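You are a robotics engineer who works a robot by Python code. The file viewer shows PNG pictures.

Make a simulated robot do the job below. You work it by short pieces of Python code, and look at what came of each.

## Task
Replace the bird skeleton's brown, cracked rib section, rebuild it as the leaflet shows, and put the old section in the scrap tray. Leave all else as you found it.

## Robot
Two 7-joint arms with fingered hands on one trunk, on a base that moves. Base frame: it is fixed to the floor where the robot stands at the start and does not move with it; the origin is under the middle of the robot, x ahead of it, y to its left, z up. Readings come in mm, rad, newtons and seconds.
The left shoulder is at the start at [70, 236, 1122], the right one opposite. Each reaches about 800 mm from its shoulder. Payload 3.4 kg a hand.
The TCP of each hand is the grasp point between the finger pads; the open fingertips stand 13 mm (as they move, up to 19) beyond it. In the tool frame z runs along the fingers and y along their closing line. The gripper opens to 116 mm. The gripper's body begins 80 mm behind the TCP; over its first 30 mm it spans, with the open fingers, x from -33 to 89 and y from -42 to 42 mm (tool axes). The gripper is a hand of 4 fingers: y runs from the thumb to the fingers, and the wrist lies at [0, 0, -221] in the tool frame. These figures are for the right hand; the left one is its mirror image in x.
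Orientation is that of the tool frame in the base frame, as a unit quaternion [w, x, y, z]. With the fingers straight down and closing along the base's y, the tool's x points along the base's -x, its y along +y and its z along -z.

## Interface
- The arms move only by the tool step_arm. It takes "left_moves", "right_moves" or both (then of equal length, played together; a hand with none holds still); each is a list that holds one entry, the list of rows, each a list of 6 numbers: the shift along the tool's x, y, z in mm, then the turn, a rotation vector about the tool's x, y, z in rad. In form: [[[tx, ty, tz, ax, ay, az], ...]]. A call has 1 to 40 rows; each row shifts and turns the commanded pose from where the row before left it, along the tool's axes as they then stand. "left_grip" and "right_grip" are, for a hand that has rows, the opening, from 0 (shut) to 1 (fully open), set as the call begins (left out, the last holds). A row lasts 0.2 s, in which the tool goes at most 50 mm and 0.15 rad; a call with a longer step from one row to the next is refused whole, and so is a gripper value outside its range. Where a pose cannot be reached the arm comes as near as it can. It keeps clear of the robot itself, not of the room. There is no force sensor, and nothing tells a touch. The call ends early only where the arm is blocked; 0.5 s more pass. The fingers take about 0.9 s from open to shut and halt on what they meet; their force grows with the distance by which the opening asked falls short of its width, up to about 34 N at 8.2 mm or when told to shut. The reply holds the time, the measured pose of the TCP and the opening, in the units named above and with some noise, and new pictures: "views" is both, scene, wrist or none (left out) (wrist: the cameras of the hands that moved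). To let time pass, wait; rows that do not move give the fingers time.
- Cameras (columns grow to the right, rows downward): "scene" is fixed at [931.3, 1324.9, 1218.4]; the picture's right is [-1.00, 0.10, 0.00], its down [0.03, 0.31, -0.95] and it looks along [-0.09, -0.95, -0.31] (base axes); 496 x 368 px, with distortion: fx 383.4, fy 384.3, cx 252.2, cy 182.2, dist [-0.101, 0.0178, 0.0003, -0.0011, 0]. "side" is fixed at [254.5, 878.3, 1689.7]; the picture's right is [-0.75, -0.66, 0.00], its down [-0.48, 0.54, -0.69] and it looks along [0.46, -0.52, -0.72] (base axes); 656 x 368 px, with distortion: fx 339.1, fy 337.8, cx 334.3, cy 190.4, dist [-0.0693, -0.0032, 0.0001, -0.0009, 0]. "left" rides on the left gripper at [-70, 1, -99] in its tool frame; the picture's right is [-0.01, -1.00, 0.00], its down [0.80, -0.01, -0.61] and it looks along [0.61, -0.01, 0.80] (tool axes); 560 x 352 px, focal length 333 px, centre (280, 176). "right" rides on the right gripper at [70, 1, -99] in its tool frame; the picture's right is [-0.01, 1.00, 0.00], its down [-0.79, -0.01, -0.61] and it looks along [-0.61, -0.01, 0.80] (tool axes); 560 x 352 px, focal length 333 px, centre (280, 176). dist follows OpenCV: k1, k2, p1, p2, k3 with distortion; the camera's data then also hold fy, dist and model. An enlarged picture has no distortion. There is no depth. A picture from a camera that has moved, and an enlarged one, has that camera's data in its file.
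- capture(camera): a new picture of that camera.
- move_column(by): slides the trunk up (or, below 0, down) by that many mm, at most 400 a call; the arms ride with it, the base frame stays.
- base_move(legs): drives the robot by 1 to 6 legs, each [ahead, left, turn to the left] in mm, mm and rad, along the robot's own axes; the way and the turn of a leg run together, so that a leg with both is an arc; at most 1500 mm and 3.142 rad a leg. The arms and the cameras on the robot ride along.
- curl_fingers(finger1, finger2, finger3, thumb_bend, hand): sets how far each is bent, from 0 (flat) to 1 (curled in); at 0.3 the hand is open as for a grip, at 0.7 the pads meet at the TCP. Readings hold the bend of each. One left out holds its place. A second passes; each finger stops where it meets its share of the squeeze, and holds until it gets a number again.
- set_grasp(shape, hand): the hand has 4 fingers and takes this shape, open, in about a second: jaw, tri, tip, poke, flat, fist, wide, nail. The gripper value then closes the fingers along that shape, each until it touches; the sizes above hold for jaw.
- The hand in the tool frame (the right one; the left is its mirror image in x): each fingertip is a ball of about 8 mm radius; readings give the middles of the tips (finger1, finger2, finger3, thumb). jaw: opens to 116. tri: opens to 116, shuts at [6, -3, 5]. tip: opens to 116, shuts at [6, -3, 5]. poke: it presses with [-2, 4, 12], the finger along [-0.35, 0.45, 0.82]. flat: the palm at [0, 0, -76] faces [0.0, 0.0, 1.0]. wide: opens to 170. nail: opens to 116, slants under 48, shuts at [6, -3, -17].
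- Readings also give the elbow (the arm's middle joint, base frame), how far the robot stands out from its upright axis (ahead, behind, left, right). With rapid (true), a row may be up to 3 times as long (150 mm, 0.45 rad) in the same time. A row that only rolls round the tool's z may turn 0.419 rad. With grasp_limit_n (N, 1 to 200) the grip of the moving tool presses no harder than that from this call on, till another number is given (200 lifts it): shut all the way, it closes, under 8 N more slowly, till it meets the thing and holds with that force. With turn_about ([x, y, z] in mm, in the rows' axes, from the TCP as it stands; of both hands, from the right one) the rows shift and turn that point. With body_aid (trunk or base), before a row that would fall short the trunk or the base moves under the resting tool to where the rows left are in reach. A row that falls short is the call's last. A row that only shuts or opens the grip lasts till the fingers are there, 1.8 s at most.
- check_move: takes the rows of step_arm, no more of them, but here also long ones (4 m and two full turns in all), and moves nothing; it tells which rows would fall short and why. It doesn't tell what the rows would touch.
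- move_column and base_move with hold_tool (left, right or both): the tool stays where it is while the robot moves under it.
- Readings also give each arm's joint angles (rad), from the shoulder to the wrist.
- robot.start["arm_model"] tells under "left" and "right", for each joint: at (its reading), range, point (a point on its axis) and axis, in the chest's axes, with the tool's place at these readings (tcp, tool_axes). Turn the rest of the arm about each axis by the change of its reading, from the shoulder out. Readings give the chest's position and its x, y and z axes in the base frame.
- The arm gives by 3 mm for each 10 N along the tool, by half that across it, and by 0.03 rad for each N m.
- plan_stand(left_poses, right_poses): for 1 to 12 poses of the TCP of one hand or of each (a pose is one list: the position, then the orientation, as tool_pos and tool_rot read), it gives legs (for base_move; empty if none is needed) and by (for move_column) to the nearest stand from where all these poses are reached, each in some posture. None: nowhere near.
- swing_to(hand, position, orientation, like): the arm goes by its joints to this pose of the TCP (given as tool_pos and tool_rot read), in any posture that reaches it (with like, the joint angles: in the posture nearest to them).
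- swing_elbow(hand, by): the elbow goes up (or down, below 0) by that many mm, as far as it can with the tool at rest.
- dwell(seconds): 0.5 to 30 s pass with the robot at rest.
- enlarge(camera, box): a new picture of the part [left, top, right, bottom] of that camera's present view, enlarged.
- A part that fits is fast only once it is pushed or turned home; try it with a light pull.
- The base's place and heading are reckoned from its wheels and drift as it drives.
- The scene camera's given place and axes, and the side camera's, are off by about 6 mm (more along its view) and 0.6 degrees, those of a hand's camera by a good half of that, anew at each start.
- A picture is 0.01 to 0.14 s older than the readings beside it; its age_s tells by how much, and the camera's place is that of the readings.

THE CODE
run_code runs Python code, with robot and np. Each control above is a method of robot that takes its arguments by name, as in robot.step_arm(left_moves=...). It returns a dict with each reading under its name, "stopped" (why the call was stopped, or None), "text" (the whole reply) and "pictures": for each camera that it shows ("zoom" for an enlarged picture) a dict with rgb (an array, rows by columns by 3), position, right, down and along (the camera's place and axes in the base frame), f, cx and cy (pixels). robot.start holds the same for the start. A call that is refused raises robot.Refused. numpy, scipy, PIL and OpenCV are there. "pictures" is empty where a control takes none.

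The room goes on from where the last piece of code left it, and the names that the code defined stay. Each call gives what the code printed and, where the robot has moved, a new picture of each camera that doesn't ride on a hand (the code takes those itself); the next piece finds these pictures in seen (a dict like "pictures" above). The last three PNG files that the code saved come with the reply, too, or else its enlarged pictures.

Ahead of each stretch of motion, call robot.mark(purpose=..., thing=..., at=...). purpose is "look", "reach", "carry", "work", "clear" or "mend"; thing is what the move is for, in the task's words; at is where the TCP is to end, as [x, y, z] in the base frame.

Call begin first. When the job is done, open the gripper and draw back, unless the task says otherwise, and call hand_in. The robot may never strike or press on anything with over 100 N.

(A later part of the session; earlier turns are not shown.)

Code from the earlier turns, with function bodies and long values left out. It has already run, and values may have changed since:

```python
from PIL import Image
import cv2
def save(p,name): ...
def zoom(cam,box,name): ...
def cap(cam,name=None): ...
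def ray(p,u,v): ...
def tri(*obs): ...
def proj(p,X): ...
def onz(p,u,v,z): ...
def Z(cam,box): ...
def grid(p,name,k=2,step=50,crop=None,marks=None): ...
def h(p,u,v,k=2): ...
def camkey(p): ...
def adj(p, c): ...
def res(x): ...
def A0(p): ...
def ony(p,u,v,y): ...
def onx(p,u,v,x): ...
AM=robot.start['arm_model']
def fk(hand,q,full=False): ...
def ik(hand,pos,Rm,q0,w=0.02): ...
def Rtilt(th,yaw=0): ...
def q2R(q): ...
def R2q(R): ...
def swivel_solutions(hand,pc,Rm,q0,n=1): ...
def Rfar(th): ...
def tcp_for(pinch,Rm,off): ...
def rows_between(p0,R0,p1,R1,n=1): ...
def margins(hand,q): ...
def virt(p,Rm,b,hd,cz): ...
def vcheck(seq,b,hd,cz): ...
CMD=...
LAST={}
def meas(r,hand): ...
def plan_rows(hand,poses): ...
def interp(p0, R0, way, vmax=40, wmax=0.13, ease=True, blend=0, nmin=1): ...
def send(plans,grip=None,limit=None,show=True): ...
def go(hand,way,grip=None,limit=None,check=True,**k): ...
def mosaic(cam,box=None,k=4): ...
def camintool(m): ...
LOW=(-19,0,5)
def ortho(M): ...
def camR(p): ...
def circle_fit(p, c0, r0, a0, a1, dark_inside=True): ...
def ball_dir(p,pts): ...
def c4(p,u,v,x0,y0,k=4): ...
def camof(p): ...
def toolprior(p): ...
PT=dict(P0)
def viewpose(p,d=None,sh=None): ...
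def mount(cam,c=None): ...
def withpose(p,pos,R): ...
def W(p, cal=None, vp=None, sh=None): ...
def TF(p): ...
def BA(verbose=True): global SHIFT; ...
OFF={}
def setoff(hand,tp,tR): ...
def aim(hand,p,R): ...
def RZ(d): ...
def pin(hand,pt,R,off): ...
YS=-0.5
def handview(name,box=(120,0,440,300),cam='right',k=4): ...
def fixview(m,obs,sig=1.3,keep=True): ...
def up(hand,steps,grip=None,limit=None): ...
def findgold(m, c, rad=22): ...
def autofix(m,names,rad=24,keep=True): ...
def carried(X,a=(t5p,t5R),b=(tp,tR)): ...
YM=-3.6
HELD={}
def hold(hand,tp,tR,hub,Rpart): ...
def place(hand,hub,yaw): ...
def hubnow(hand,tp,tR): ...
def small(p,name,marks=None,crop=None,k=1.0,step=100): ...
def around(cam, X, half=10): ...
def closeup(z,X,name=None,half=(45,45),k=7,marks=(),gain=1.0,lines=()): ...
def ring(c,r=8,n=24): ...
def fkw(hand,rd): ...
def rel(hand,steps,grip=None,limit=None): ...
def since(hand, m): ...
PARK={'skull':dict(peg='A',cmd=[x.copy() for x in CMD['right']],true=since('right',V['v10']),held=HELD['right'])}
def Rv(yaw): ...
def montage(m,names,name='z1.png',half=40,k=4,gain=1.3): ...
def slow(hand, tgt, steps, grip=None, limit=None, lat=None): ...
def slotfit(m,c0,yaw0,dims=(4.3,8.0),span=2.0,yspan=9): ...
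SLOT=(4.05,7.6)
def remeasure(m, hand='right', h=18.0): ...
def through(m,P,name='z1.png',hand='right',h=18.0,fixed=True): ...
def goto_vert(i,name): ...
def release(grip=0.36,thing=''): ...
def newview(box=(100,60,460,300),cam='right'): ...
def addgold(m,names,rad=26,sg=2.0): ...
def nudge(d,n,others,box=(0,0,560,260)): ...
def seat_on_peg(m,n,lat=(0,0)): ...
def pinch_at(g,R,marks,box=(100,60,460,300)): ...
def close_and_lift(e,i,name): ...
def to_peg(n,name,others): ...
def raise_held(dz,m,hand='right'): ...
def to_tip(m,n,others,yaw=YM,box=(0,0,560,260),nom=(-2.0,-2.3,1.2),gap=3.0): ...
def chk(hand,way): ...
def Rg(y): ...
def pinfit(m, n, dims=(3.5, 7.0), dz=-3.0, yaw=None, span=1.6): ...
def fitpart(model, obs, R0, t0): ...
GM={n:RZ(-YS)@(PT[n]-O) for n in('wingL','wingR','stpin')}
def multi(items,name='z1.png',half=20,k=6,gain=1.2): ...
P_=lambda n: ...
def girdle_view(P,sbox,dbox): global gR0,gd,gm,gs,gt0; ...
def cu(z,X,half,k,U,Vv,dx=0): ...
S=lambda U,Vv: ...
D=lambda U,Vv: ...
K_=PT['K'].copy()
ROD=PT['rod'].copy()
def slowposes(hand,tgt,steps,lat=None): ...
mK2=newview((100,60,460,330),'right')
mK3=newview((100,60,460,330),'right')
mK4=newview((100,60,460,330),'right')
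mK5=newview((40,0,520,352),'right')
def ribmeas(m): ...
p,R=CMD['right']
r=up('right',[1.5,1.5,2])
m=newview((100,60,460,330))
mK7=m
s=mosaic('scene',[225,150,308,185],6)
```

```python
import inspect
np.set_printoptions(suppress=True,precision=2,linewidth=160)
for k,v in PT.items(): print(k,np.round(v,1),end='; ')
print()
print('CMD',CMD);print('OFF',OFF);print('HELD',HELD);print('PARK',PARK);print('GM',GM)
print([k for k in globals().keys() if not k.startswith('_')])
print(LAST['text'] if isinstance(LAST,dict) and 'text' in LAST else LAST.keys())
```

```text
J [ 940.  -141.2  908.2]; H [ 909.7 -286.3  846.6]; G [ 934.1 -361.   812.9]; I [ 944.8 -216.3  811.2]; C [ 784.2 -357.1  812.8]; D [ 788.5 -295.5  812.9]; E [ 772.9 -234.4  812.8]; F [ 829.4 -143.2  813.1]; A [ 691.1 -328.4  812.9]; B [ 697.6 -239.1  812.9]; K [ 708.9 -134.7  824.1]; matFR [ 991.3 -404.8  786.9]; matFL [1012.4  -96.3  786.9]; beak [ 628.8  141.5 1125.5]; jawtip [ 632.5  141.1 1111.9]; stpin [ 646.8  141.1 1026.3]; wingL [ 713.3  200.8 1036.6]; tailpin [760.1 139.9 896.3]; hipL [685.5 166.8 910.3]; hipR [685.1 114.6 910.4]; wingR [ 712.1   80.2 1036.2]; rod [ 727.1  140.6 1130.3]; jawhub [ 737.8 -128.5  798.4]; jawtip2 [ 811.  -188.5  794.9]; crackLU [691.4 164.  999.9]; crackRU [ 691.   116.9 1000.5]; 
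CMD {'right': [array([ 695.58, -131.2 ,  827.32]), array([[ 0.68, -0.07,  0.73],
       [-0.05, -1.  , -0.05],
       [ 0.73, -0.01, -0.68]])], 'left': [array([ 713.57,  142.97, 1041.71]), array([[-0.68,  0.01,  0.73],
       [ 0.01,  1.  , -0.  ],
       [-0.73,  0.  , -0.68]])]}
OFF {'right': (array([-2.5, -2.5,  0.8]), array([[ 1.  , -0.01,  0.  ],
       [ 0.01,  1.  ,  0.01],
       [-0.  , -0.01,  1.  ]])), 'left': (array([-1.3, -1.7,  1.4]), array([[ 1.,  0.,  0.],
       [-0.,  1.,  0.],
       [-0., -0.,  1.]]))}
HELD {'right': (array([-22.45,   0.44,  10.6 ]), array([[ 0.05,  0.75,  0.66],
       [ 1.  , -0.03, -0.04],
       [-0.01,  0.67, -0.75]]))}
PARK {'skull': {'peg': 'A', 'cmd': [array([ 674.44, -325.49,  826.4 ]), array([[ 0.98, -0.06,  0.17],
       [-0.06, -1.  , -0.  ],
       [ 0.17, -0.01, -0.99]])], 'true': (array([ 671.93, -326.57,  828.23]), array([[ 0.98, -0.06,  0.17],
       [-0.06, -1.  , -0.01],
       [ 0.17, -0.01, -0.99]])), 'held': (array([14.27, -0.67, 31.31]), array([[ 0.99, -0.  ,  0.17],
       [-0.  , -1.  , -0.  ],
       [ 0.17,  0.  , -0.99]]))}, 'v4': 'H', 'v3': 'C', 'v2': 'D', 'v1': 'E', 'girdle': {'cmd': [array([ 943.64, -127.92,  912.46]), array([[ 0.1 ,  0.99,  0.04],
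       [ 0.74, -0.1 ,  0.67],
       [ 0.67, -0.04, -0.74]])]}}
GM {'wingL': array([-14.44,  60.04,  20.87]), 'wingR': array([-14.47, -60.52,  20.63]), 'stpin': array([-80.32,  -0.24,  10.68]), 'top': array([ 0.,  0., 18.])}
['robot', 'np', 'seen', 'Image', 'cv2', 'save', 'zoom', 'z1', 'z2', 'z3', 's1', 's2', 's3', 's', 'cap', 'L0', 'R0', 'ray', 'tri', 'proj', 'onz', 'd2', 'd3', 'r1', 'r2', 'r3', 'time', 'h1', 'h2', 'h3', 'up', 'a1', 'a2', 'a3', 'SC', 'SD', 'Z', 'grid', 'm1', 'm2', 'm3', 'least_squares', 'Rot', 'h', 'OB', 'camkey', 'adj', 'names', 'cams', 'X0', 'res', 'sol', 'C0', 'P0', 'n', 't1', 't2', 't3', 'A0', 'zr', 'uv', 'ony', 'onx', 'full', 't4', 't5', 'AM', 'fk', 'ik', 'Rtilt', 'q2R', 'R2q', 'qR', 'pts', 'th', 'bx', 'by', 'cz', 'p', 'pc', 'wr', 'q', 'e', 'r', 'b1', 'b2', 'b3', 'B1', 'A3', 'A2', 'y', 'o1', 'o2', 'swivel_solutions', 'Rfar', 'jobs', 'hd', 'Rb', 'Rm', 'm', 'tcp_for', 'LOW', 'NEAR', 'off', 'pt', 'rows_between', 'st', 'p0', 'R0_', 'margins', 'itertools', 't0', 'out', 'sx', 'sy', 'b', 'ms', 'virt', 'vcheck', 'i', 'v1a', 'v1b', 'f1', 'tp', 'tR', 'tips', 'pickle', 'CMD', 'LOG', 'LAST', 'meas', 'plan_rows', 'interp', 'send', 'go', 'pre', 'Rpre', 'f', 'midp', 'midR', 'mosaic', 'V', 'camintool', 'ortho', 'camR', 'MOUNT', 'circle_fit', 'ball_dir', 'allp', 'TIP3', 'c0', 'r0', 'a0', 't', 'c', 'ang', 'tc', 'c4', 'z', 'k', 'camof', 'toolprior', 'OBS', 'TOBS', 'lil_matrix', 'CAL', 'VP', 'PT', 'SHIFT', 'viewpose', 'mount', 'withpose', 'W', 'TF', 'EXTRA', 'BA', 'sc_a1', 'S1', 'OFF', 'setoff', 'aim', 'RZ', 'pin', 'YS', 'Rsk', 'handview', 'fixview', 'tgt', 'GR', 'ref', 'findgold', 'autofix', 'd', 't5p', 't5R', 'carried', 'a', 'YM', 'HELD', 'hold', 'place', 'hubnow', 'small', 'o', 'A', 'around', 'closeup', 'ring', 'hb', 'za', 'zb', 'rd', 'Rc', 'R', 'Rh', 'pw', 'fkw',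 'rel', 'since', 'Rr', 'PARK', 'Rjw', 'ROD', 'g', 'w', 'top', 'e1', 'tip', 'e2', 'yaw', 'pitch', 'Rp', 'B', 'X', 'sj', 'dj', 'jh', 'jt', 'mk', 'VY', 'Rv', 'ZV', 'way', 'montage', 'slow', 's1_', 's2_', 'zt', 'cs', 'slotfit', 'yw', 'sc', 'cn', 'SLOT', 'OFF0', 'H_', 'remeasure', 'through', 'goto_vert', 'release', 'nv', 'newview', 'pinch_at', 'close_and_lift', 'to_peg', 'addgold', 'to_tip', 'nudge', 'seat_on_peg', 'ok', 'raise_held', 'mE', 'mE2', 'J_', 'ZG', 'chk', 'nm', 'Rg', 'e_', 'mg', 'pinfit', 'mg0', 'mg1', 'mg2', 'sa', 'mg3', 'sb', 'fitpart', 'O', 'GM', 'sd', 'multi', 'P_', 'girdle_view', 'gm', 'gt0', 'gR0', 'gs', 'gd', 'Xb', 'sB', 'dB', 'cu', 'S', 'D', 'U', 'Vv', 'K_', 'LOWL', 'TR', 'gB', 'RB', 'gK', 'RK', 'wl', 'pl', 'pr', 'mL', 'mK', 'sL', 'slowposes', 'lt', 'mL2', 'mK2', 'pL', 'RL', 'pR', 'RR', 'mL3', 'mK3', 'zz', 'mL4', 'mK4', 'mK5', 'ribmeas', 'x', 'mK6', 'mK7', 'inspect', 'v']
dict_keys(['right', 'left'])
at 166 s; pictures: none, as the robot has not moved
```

```python
print(LAST['right']['text'])
s0=robot.capture(camera='scene')['pictures']['scene'];d0=robot.capture(camera='side')['pictures']['side']
Image.fromarray(np.vstack([np.pad(cv2.resize(s0['rgb'],None,fx=1.6,fy=1.6),((0,0),(0,1050-794),(0,0)))[:,:1050],cv2.resize(d0['rgb'],(1050,589))])).save('z1.png')
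zK=around('scene',PT['K']);closeup(zK,PT['K']+[0,0,-10],'z2.png',half=(150,110),k=3,gain=1.3,marks=[PT[n] for n in 'KBFE'])
small(mK7,'z3.png',k=0.5)
```

```text
t: 166.3
left_tool_pos: [710.2, 141.8, 1043.8]
left_tool_rot: [0.401, 0.005, 0.916, -0.004]
left_finger_gap: 38.6
left_shape: jaw
left_bend: [0.57, 0.56, 0.55, 0.57]
left_fingertips: [[-18.8, 26.9, 4.7], [19.5, 29.7, 4.8], [18.7, -30.4, 5.2], [-18.5, -26.6, 5.2]]
left_joint angles: [1.962, 0.541, -1.95, 1.937, -2.108, 0.834, -0.354]
left_elbow: [324.0, 337.3, 1266.7]
right_tool_pos: [692.5, -134.0, 826.5]
right_tool_rot: [0.014, 0.917, -0.031, 0.398]
right_finger_gap: 37.1
right_shape: jaw
right_bend: [0.58, 0.55, 0.55, 0.58]
right_fingertips: [[18.8, 25.6, 3.3], [-18.7, 30.4, 4.9], [-19.2, -30.6, 5.3], [19.2, -25.1, 5.7]]
right_joint angles: [1.346, 0.812, -2.162, 2.251, -2.862, 1.663, 0.742]
right_elbow: [648.7, -361.9, 1125.5]
right joints allow a turn about the tool's z of: [2.269, -4.014]
trunk travel left (down, up): [-692.0, 248.0]
robot x, y, heading: [220.2, -117.9, 0.484]
stands out: [596.0, 263.0, 421.0, 491.0]
chest position: [221.5, -116.0, 1185.6]
chest axes: [[0.8852, 0.4651, -0.0024], [-0.4651, 0.8852, 0.0003], [0.0023, 0.0008, 1.0]]
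at 166 s; pictures: z1.png, z2.png, z3.png
```

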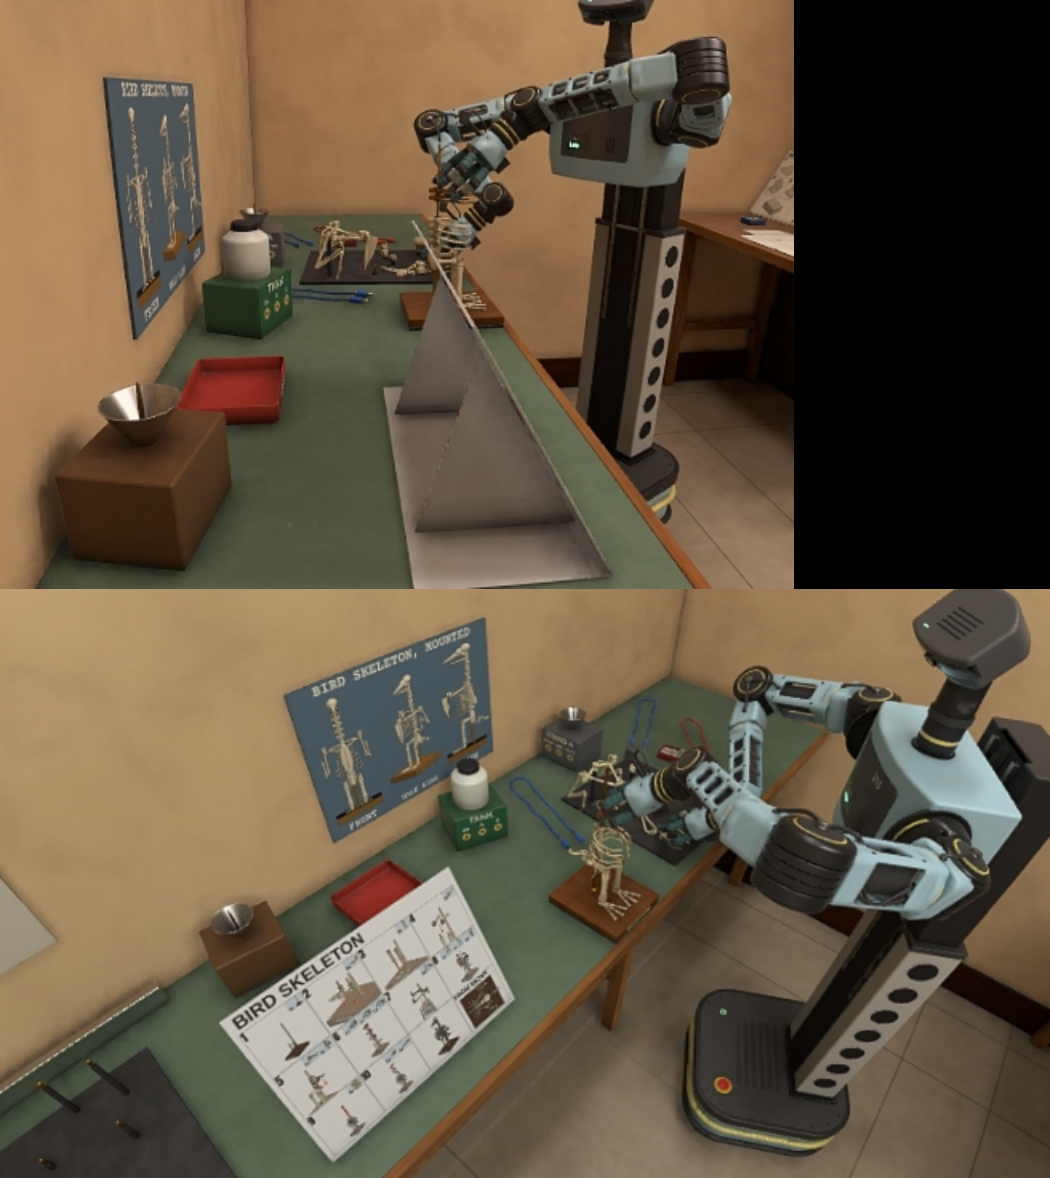

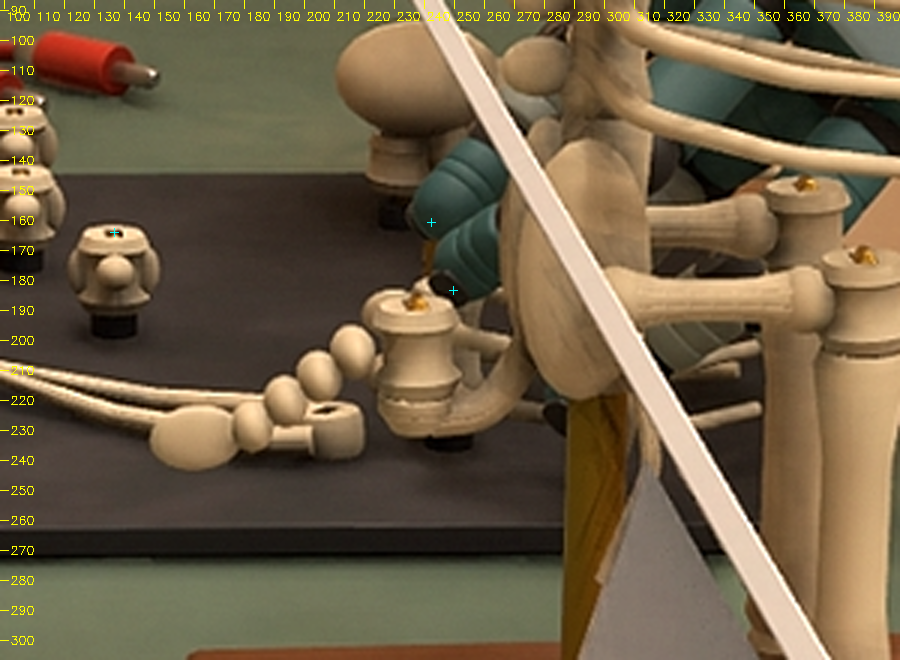

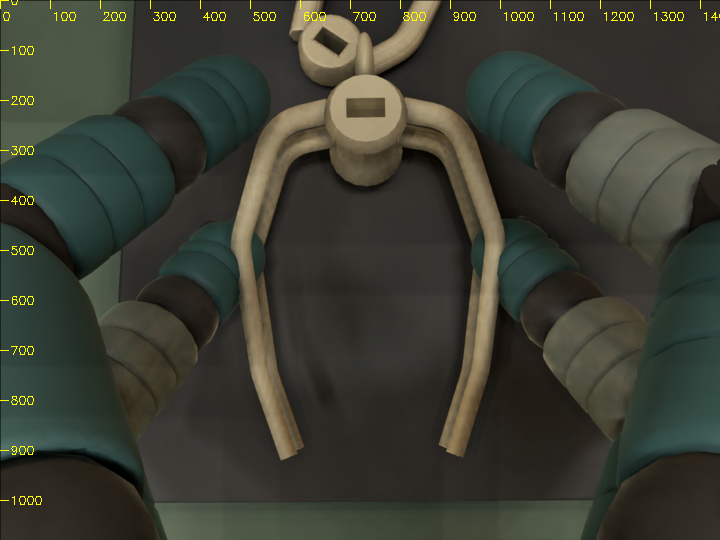

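```python
robot.mark(purpose='work',thing='new rib section (slide off its peg) and brown rib section (slide up the rod)',at=(CMD['right'][0]+[0,0,30]).round().tolist())
pR,RR=CMD['right'];pL,RL=CMD['left']
r=send({'right':[(pR+[0,0,z],RR) for z in (1.5,3.5,5.5,7,8)],'left':[(pL+[0,0,z],RL) for z in (3,10,20,28,32)]})
print(r['right_fingertips'],r['left_fingertips'])
zK=around('scene',PT['K']);a=closeup(zK,PT['K']+[0,0,-10],None,half=(150,110),k=2,gain=1.3,marks=[PT[n] for n in ['K','B','F','E','tailpin','hipL','hipR']])
zR=around('scene',[720,141,1050]);b=closeup(zR,[720,141,1050],None,half=(150,110),k=2,gain=1.3,marks=[ROD])
Image.fromarray(np.hstack([a,b])).save('z1.png')
mK8=newview((100,20,460,290));print(ribmeas(mK7));print(ribmeas(mK8));small(mK8,'z2.png',k=0.5)
```

```text
right t 167.9 n 5 stop None pos [ 693.6 -134.8  834.6] dpos [-2.  -3.6 -0.7] drot(deg) [-0.41  0.08 -0.11] gap 37.1 q [ 1.36  0.83 -2.15  2.27 -2.85  1.67  0.73] chest z 1185.5
left t 167.9 n 5 stop None pos [ 711.1  142.2 1076.6] dpos [-2.5 -0.8  2.9] drot(deg) [-0.22  0.21 -0.32] gap 38.6 q [ 2.03  0.55 -1.93  1.93 -1.99  0.85 -0.42] chest z 1185.5
[[18.8, 25.6, 3.3], [-19.3, 29.0, 5.5], [-18.4, -29.2, 4.7], [19.2, -25.1, 5.7]] [[-18.8, 26.9, 4.7], [19.5, 29.7, 4.8], [19.4, -28.7, 5.5], [-18.5, -26.6, 5.2]]
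{'apexW': 542, 'mid': np.float64(13.5), 'tipL': (np.float64(-156.3), np.float64(453.5)), 'tipR': (np.float64(193.7), np.float64(445.5)), 'slot': (np.float64(9.1), np.float64(-250.9), 23)}
{'apexW': 543, 'mid': np.float64(15.0), 'tipL': (np.float64(-159.3), np.float64(453.5)), 'tipR': (np.float64(202.6), np.float64(448.5)), 'slot': (np.float64(12.3), np.float64(-256.4), 22)}
at 168 s; pictures: scene, side, z1.png, z2.png
```

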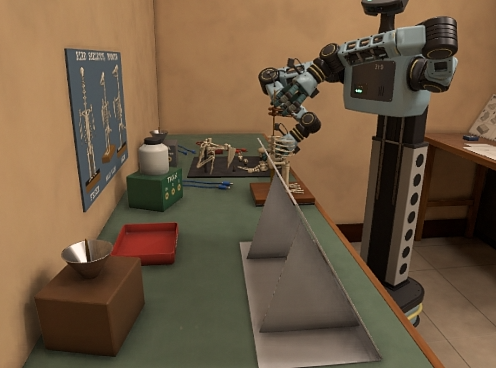

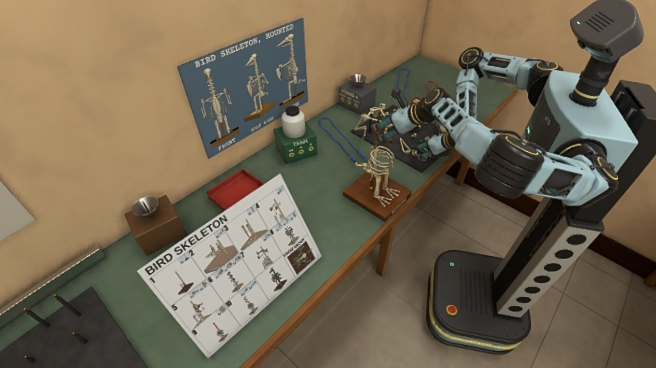

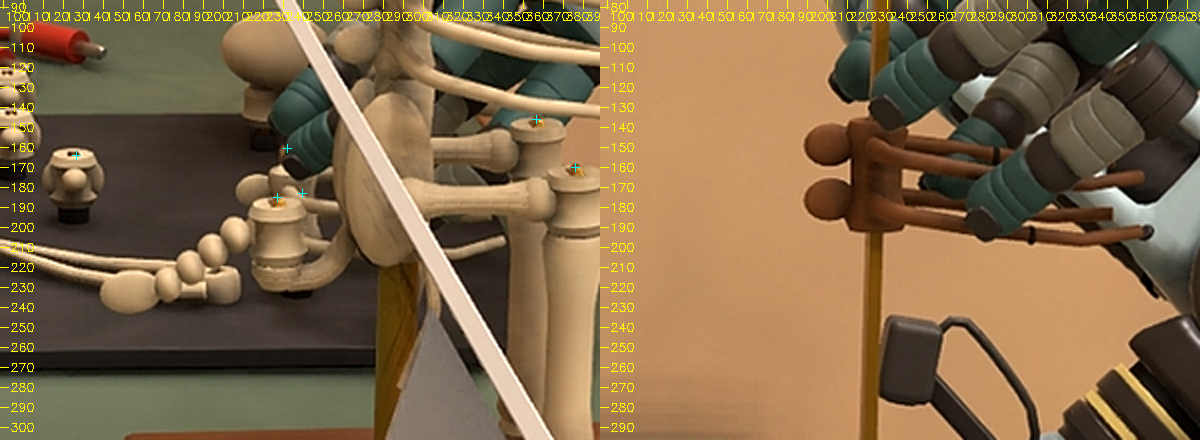

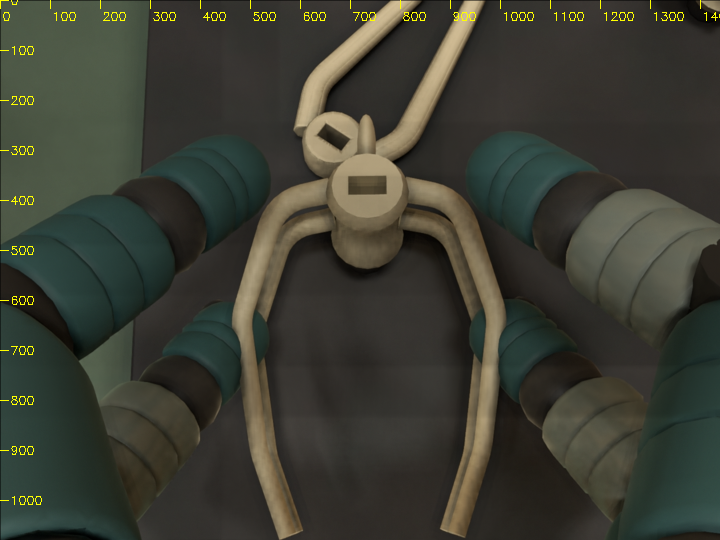

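```python
pR,RR=CMD['right'];pL,RL=CMD['left']
zsL=np.cumsum([4,9,12,13,13,13,13,12,8,4]);zsR=np.cumsum([1,1.5,2,2,2,2,2,2,1.5,1])
r=send({'right':[(pR+[0,0,z],RR) for z in zsR],'left':[(pL+[0,0,z],RL) for z in zsL]})
print(r['right_fingertips'],r['left_fingertips'])
zK=around('scene',PT['K']);a=closeup(zK,PT['K']+[0,0,-10],None,half=(150,110),k=2,gain=1.3,marks=[PT[n] for n in ['K','B','F','E','tailpin','hipL','hipR']])
zR=around('scene',[720,141,1130]);b=closeup(zR,[720,141,1130],None,half=(150,110),k=2,gain=1.3,marks=[ROD])
Image.fromarray(np.hstack([a,b])).save('z1.png')
mK9=newview((100,0,460,290));print(ribmeas(mK9));small(mK9,'z2.png',k=0.5)
```

```text
right t 170.6 n 10 stop None pos [ 693.  -135.9  854.3] dpos [-2.6 -4.7  2. ] drot(deg) [-0.46 -0.07 -0.01] gap 35.5 q [ 1.41  0.85 -2.14  2.32 -2.81  1.69  0.71] chest z 1186.8
left t 170.6 n 10 stop None pos [ 712.6  142.1 1176. ] dpos [-1.  -0.9  1.3] drot(deg) [-0.1   0.06 -0.02] gap 31.9 q [ 2.15  0.54 -1.78  1.82 -1.7   0.97 -0.64] chest z 1186.8
[[18.8, 25.6, 3.3], [-19.3, 27.2, 5.3], [-19.7, -26.4, 4.5], [19.2, -25.1, 5.7]] [[-18.8, 26.9, 4.7], [19.5, 5.4, -2.0], [18.6, -6.6, -2.5], [-18.5, -26.6, 5.2]]
{'apexW': 529, 'mid': np.float64(19.0), 'tipL': (np.float64(-151.9), np.float64(445.5)), 'tipR': (np.float64(202.0), np.float64(441.5)), 'slot': (np.float64(16.6), np.float64(-260.2), 11)}
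at 171 s; pictures: scene, side, z1.png, z2.png
```

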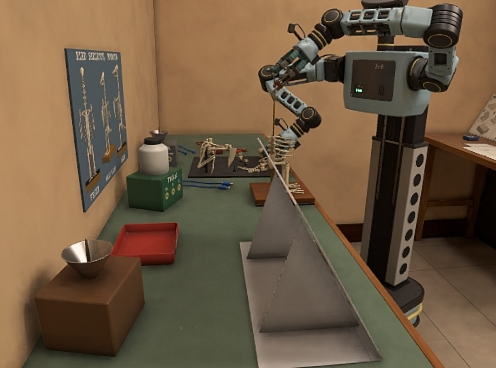

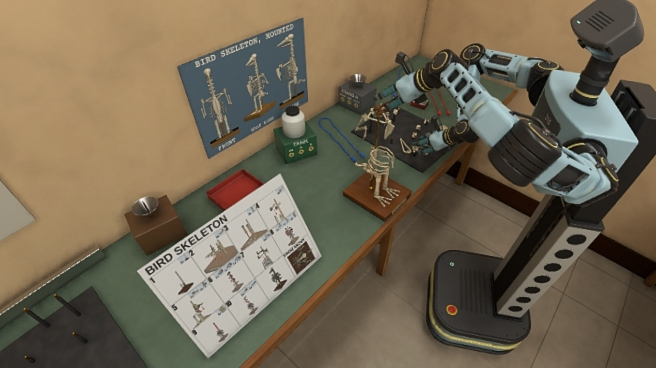

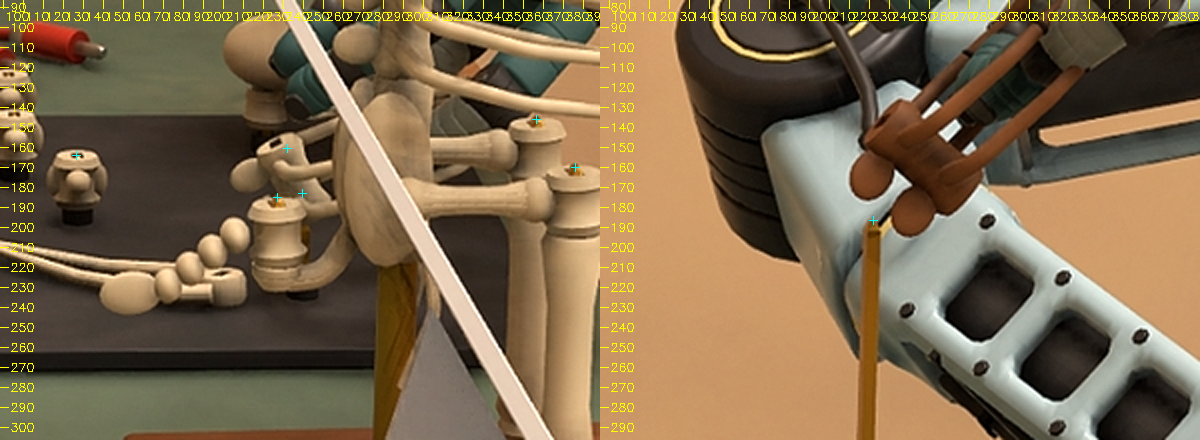

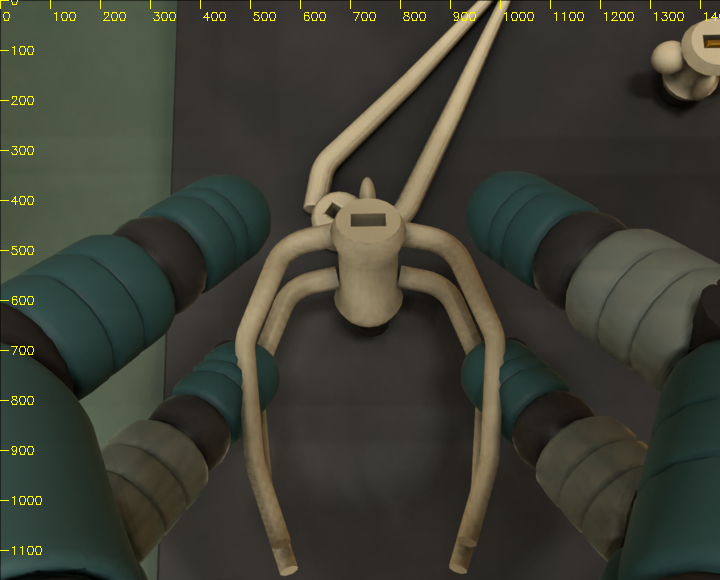

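```python
mL5=newview((60,0,500,352),'left');small(mL5,'z1.png',k=0.55)
sB2=mosaic('scene',(250,40,330,120),6);small(sB2,'z2.png',k=2,step=50)
dK=around('side',[700,-135,835]);dL=around('side',[700,141,1170])
Image.fromarray(np.vstack([small(dK,None,k=1.6,step=50),small(dL,None,k=1.6,step=50)])).save('z3.png')
r=robot.capture(camera='right');print(r['text'])
```

```text
taken
at 171 s; pictures: z1.png, z2.png, z3.png
```

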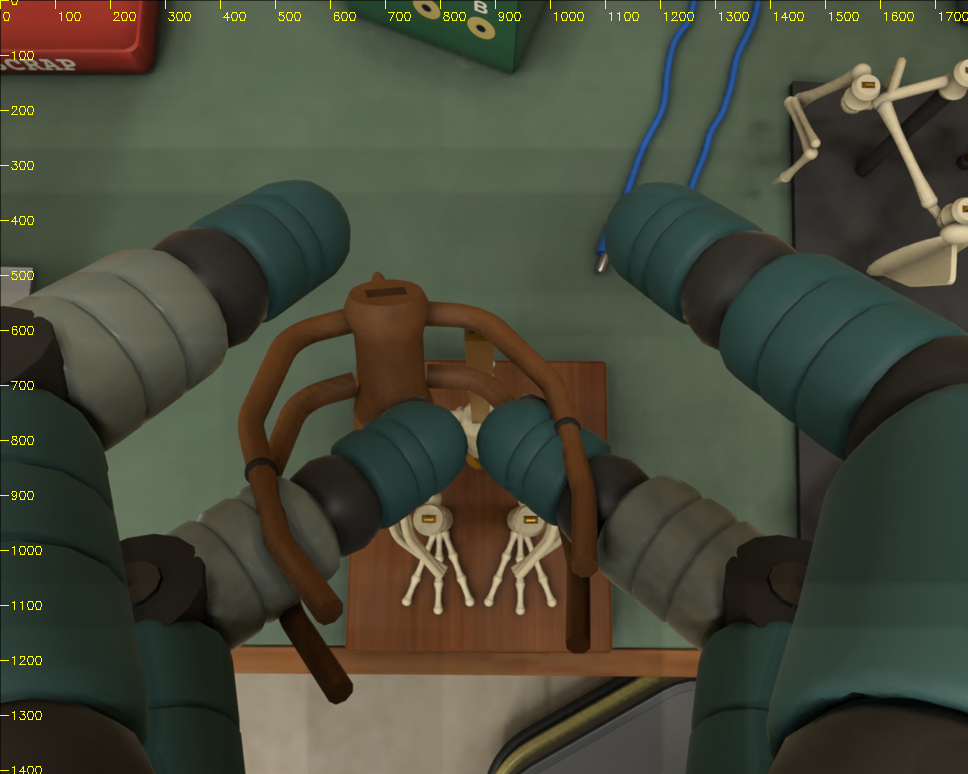

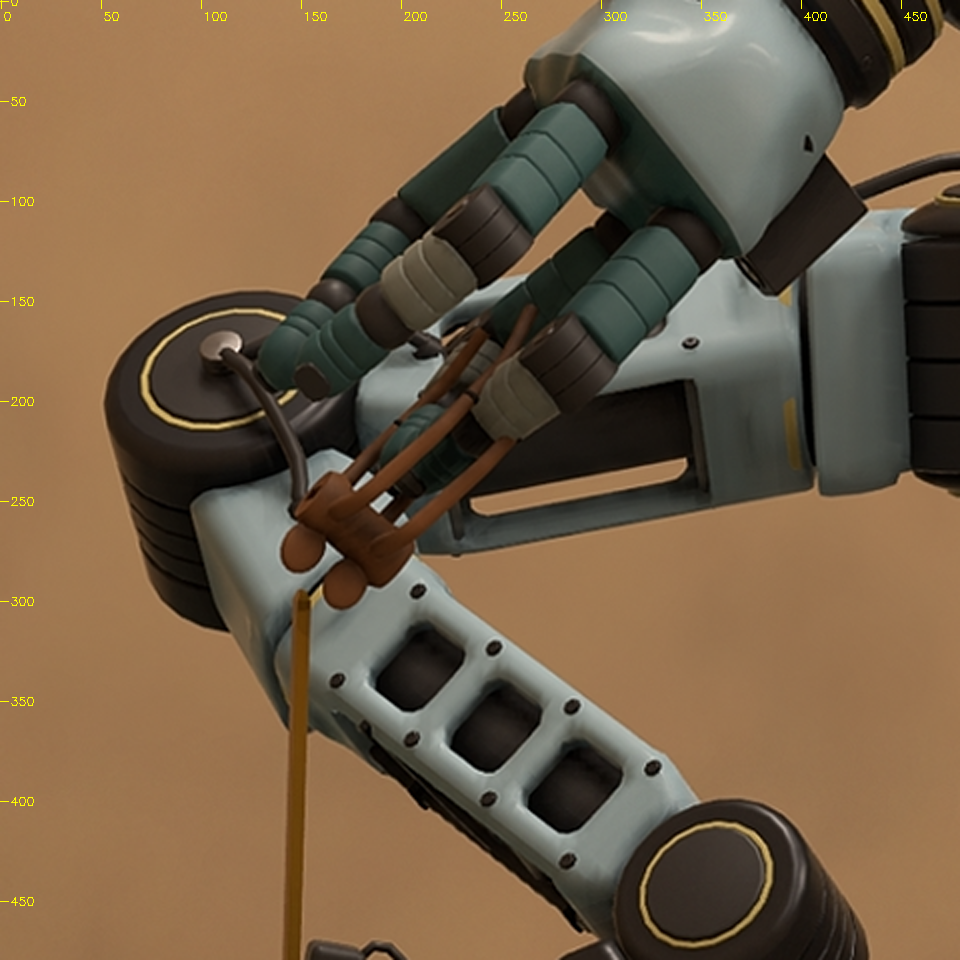

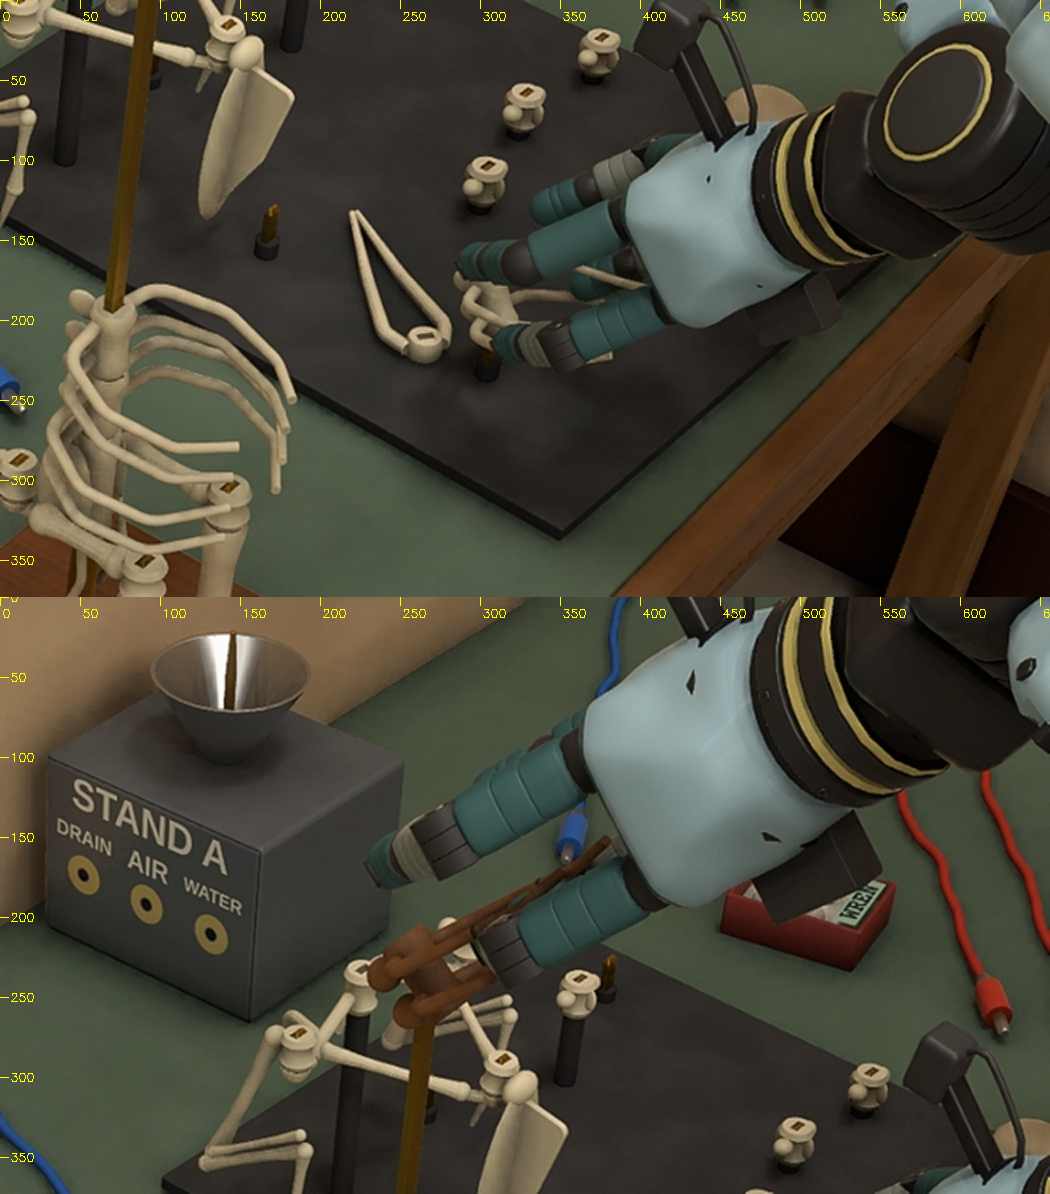

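```python
K0=np.array([708.9,-134.7,813.0])
a=closeup(zK,K0+[0,0,12],None,half=(45,45),k=7,gain=1.3,marks=[K0,K0-[0,0,17]])
b=closeup(dK,K0+[0,0,12],None,half=(45,45),k=7,gain=1.5,marks=[K0,K0-[0,0,17]])
Image.fromarray(np.hstack([a,b])).save('z1.png')
mm=dict(mK9);mm['rgb']=(mK9['rgb']*1.5).clip(0,255).astype(np.uint8)
small(mm,'z2.png',marks=[proj(W(mK9),K0),proj(W(mK9),K0-[0,0,17])],crop=(430,320,1040,1160),k=1.2,step=50)
print(LAST['right']['text'])
```

```text
t: 170.6
left_tool_pos: [712.6, 142.1, 1176.0]
left_tool_rot: [0.4, 0.003, 0.916, -0.002]
left_finger_gap: 31.9
left_shape: jaw
left_bend: [0.57, 0.73, 0.73, 0.57]
left_fingertips: [[-18.8, 26.9, 4.7], [19.5, 5.4, -2.0], [18.6, -6.6, -2.5], [-18.5, -26.6, 5.2]]
left_joint angles: [2.154, 0.541, -1.784, 1.815, -1.696, 0.974, -0.644]
left_elbow: [305.5, 325.5, 1320.6]
right_tool_pos: [693.0, -135.9, 854.3]
right_tool_rot: [0.015, 0.916, -0.031, 0.399]
right_finger_gap: 35.5
right_shape: jaw
right_bend: [0.58, 0.57, 0.57, 0.58]
right_fingertips: [[18.8, 25.6, 3.3], [-19.3, 27.2, 5.3], [-19.7, -26.4, 4.5], [19.2, -25.1, 5.7]]
right_joint angles: [1.41, 0.846, -2.145, 2.323, -2.812, 1.693, 0.71]
right_elbow: [648.2, -371.9, 1139.3]
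left joints allow a turn about the tool's z of: [2.269, -3.665]
right joints allow a turn about the tool's z of: [2.269, -4.014]
trunk travel left (down, up): [-692.0, 248.0]
robot x, y, heading: [220.2, -117.8, 0.484]
stands out: [597.0, 263.0, 417.0, 498.0]
chest position: [222.1, -115.1, 1186.8]
chest axes: [[0.8852, 0.4651, -0.0026], [-0.4651, 0.8852, 0.0004], [0.0025, 0.0008, 1.0]]
at 171 s; pictures: z1.png, z2.png
```

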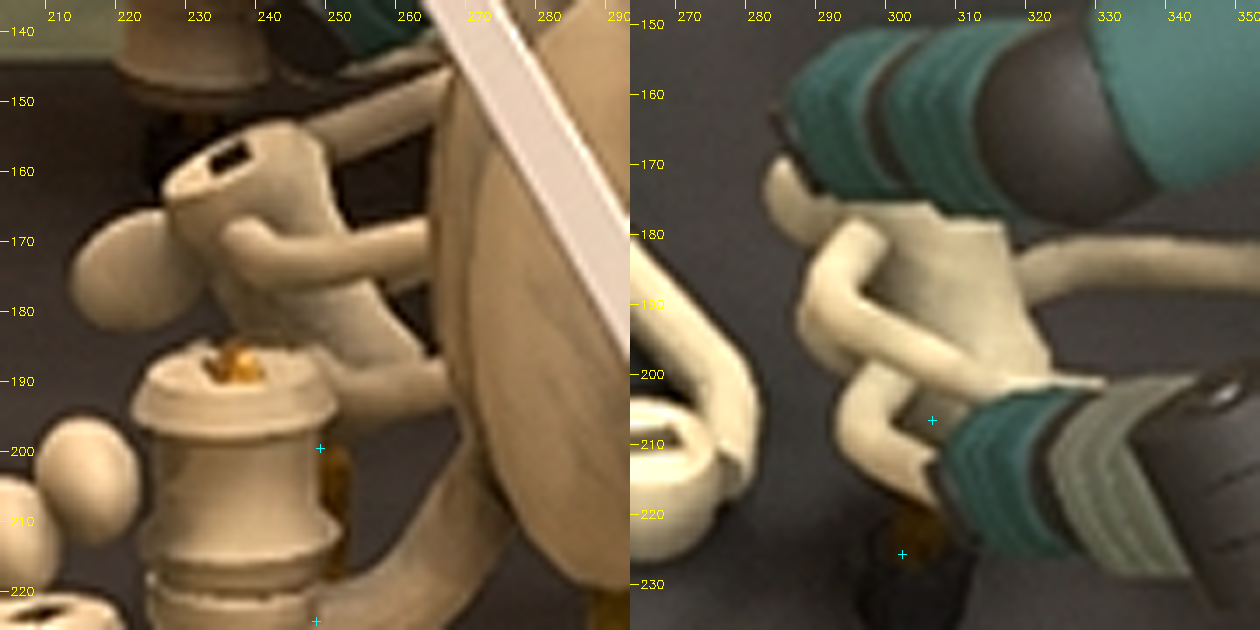

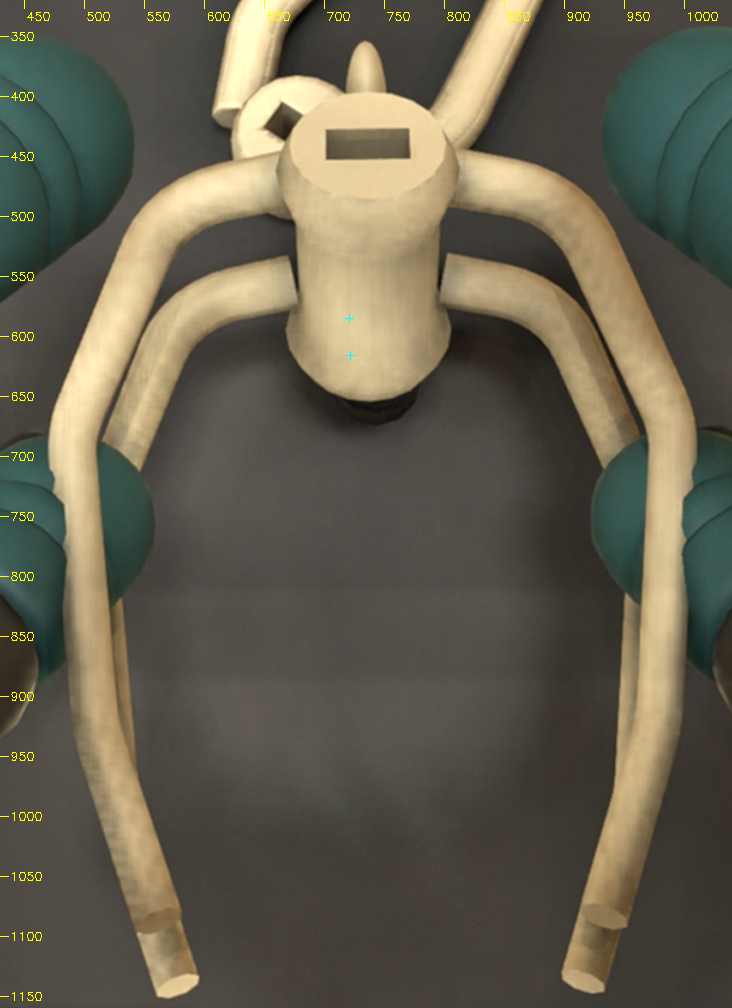

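```python
def chkway(hand,way,**k):
    c=robot.check_move(**{hand+'_moves':[plan_rows(hand,way)]});print(c['text'][:700]);return c
pL,RL=CMD['left']
wayL=[(pL+[-15,12,15],RZ(YS)@Rtilt(58)),(np.array([660,260,1160.]),RZ(5)@Rtilt(90)),(np.array([630,350,1070.]),RZ(10)@Rtilt(97))]
chkway('left',wayL)
pR,RR=CMD['right']
for th in (80,90,97):
    wayR=[pin('right',(690,-130,880),RZ(YM)@Rfar(60),LOW),pin('right',(700,-100,960),RZ(YM)@Rfar(th),LOW),pin('right',(700,-20,1100),RZ(YS)@Rfar(th),LOW),pin('right',(702,141,1170),RZ(YS)@Rfar(th),LOW),pin('right',(702,141,1070),RZ(YS)@Rfar(th),LOW),pin('right',(702,141,998),RZ(YS)@Rfar(th),LOW)]
    print(th);chkway('right',wayR)
print([ (j['range']) for j in robot.start['arm_model']['right']['joints']] if 'joints' in robot.start['arm_model']['right'] else robot.start['arm_model']['right'].keys())
```

```text
every row is in reach
left fingertips at the last pose, as now bent (base frame): [[625.0, 375.0, 1091.0], [627.0, 358.0, 1052.0], [631.0, 340.0, 1052.0], [635.0, 322.0, 1091.0]]
80
right hand would fall short: row 4, 5 (row 4: the arm would meet the other arm; short by 32.0 mm and 0.0 rad; another posture of the arm reaches the last pose; with body_aid the robot looks for a place from which the rows are in reach)
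right fingertips at the last pose, as now bent (base frame): [[706.0, 116.0, 1034.0], [701.0, 114.0, 997.0], [701.0, 168.0, 997.0], [708.0, 166.0, 1034.0]]
90
right hand would fall short: row 2, 3, 4 (row 2: joint 3, 6 at its end (1 is at the shoulder); short by 37.0 mm and 0.244 rad; another posture of the arm reaches the last pose; with body_aid the robot looks for a place from which the rows are in reach)
right fingertips at the last pose, as now bent (base frame): [[700.0, 116.0, 1035.0], [701.0, 114.0, 997.0], [702.0, 168.0, 997.0], [701.0, 166.0, 1035.0]]
97
right hand would fall short: row 2, 3 (row 2: joint 3, 6 at its end (1 is at the shoulder); short by 50.0 mm and 0.401 rad; another posture of the arm reaches the last pose; with body_aid the robot looks for a place from which the rows are in reach)
right fingertips at the last pose, as now bent (base frame): [[695.0, 116.0, 1034.0], [701.0, 114.0, 997.0], [701.0, 168.0, 997.0], [697.0, 166.0, 1034.0]]
dict_keys(['at', 'range', 'point', 'axis', 'slides', 'tcp', 'tool_axes'])
at 171 s; pictures: scene, side
```

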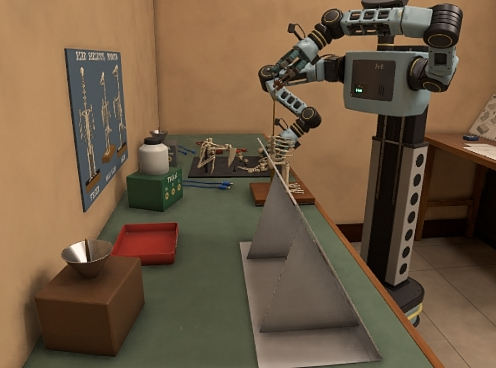

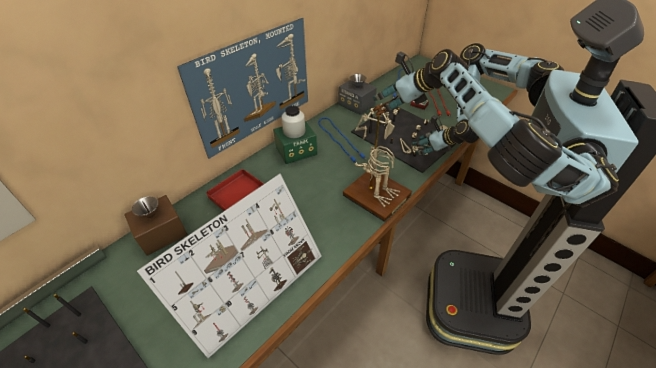

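```python
print(np.array(AM['right']['range']).T)
Rh_=RZ(np.degrees(0.4845))
def marg(hand,p,R,q0,cz=1186.):
    pc=Rh_.T@(np.array(p)-[220,-115,cz]);return swivel_solutions(hand,pc,Rh_.T@R,q0)
q=np.array(LAST['right']['right_joint angles'])
for nm,g,yw,th in [('now',(693,-135,838),YM,47),('a',(700,-135,880),5,55),('b',(720,-100,950),20,70),('c',(730,-50,1050),30,85),('d',(720,40,1150),20,92),('e',(702,141,1165),YS,92),('e2',(702,141,1145),YS,92),('f',(702,141,1070),YS,92),('g',(702,141,1000),YS,92),('g',(702,141,1000),YS,97),('g',(702,141,1000),YS,85),('g',(702,141,1000),YS,75)]:
    R=RZ(yw)@Rfar(th);q,e,mg_=marg('right',tcp_for(g,R,LOW),R,q)
    pts=fk('right',q,True)[2];el=np.array([220,-115,1186])+Rh_@pts[3]
    print(nm,g,yw,th,q.round(2),'err',round(e,1),'margin',round(mg_,2),'elbow',el.round())
```

```text
[[-1.15 -0.4  -2.57  0.03 -2.86 -2.01 -3.  ]
 [ 2.97  2.57  2.57  2.51  2.86  2.01  3.  ]]
now (693, -135, 838) -3.6 47 [ 1.63  0.76 -2.35  2.3  -2.7   1.59  0.83] err 0.0 margin 0.16 elbow [ 659. -347. 1178.]
a (700, -135, 880) 5 55 [ 1.8   0.76 -2.51  2.43 -2.85  1.61  0.82] err 0.2 margin 0.01 elbow [ 657. -353. 1212.]
b (720, -100, 950) 20 70 [ 2.04  0.6  -2.57  2.5  -2.86  1.64  0.81] err 26.4 margin 0.0 elbow [ 650. -318. 1272.]
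c (730, -50, 1050) 30 85 [ 2.3   0.42 -2.57  2.51 -2.86  1.64  0.9 ] err 34.9 margin 0.0 elbow [ 617. -284. 1340.]
d (720, 40, 1150) 20 92 [ 2.44  0.21 -2.34  2.33 -2.59  1.66  0.85] err 0.0 margin 0.19 elbow [ 576. -238. 1381.]
e (702, 141, 1165) -0.5 92 [ 2.24 -0.26 -2.15  1.59 -2.19  1.84  0.63] err 0.0 margin 0.14 elbow [ 533. -112. 1334.]
e2 (702, 141, 1145) -0.5 92 [ 2.18 -0.28 -2.16  1.59 -2.22  1.86  0.66] err 0.0 margin 0.12 elbow [ 538. -106. 1321.]
f (702, 141, 1070) -0.5 92 [ 1.96 -0.32 -2.23  1.53 -2.34  1.92  0.74] err 0.1 margin 0.08 elbow [ 553.  -87. 1265.]
g (702, 141, 1000) -0.5 92 [ 1.7  -0.33 -2.28  1.4  -2.51  1.96  0.76] err 0.1 margin 0.05 elbow [ 561.  -79. 1202.]
g (702, 141, 1000) -0.5 97 [ 1.66 -0.36 -2.33  1.36 -2.57  2.    0.77] err 0.1 margin 0.0 elbow [ 555.  -74. 1190.]
g (702, 141, 1000) -0.5 85 [ 1.76 -0.29 -2.22  1.46 -2.43  1.9   0.74] err 0.0 margin 0.11 elbow [ 569.  -87. 1217.]
g (702, 141, 1000) -0.5 75 [ 1.81 -0.21 -2.13  1.51 -2.33  1.8   0.7 ] err 0.0 margin 0.19 elbow [ 580. -102. 1234.]
at 171 s; pictures: none, as the robot has not moved
```

```python
pL,RL=CMD['left'];pR,RR=CMD['right']
wayL=[(pL+[-12,10,15],RZ(YS)@Rtilt(58)),(np.array([665,250,1165.]),RZ(5)@Rtilt(92)),(np.array([635,350,1075.]),RZ(10)@Rtilt(97))]
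posL=interp(pL,RL,wayL,vmax=22,wmax=0.09,blend=15)
gnow=pR+RR@LOW
R1=RZ(YM)@Rfar(52);R1=OFF['right'][1].T@R1
posR=interp(pR,RR,[(tcp_for(gnow+[4,6,22],R1,LOW),R1)],vmax=5,wmax=0.03)
posR=[(pR,RR)]*2+posR
print(len(posL),len(posR))
c=robot.check_move(left_moves=[plan_rows('left',posL)],right_moves=[plan_rows('right',posR+[posR[-1]]*(len(posL)-len(posR)))]);print(c['text'][:400])
if 'every row is in reach' in c['text']:
    robot.mark(purpose='carry',thing='brown rib section (aside) and new rib section (off the mat)',at=posL[-1][0].round().tolist())
    r=send({'left':posL,'right':posR},limit=3)
    print(r['right_fingertips'],r['left_fingertips'])
    mK10=newview((100,0,460,352));mL6=newview((100,0,460,352),'left')
    Image.fromarray(np.hstack([small(mK10,None,k=0.45),small(mL6,None,k=0.45)])).save('z1.png')
    g=CMD['right'][0]+CMD['right'][1]@LOW
    zK=around('scene',g);a=closeup(zK,g,None,half=(100,80),k=3,gain=1.3)
    zL=around('scene',CMD['left'][0]);b=closeup(zL,CMD['left'][0],None,half=(200,160),k=1.5,gain=1.3)
    Image.fromarray(np.hstack([a,b])).save('z2.png')
```

```text
17 9
every row is in reach
left fingertips at the last pose, as now bent (base frame): [[630.0, 375.0, 1096.0], [632.0, 358.0, 1057.0], [636.0, 340.0, 1057.0], [640.0, 322.0, 1096.0]]
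right fingertips at the last pose, as now bent (base frame): [[709.0, -154.0, 888.0], [686.0, -155.0, 857.0], [689.0, -101.0, 857.0], [713.0, -104.0, 887.0]]
left t 176.1 n 17 stop None pos [ 632.3  350.4 1077. ] dpos [-2.7  0.4  2. ] drot(deg) [-0.07  0.32 -0.  ] gap 37.8 q [-0.01  0.42 -0.02  2.12 -2.52  0.36 -1.7 ] chest z 1185.3
right t 176.1 n 17 stop None pos [ 696.6 -127.3  874.9] dpos [-1.4 -2.2 -0.2] drot(deg) [-0.14 -0.11  0.19] gap 31.3 q [ 1.43  0.81 -2.14  2.34 -2.84  1.79  0.72] chest z 1185.3
[[18.8, 25.6, 3.3], [-19.0, 16.9, 2.7], [-18.5, -10.7, 0.2], [19.2, -25.1, 5.7]] [[-18.8, 26.9, 4.7], [19.8, 26.7, 5.4], [19.0, -28.1, 4.8], [-18.5, -26.6, 5.2]]
at 176 s; pictures: scene, side, z1.png, z2.png
```

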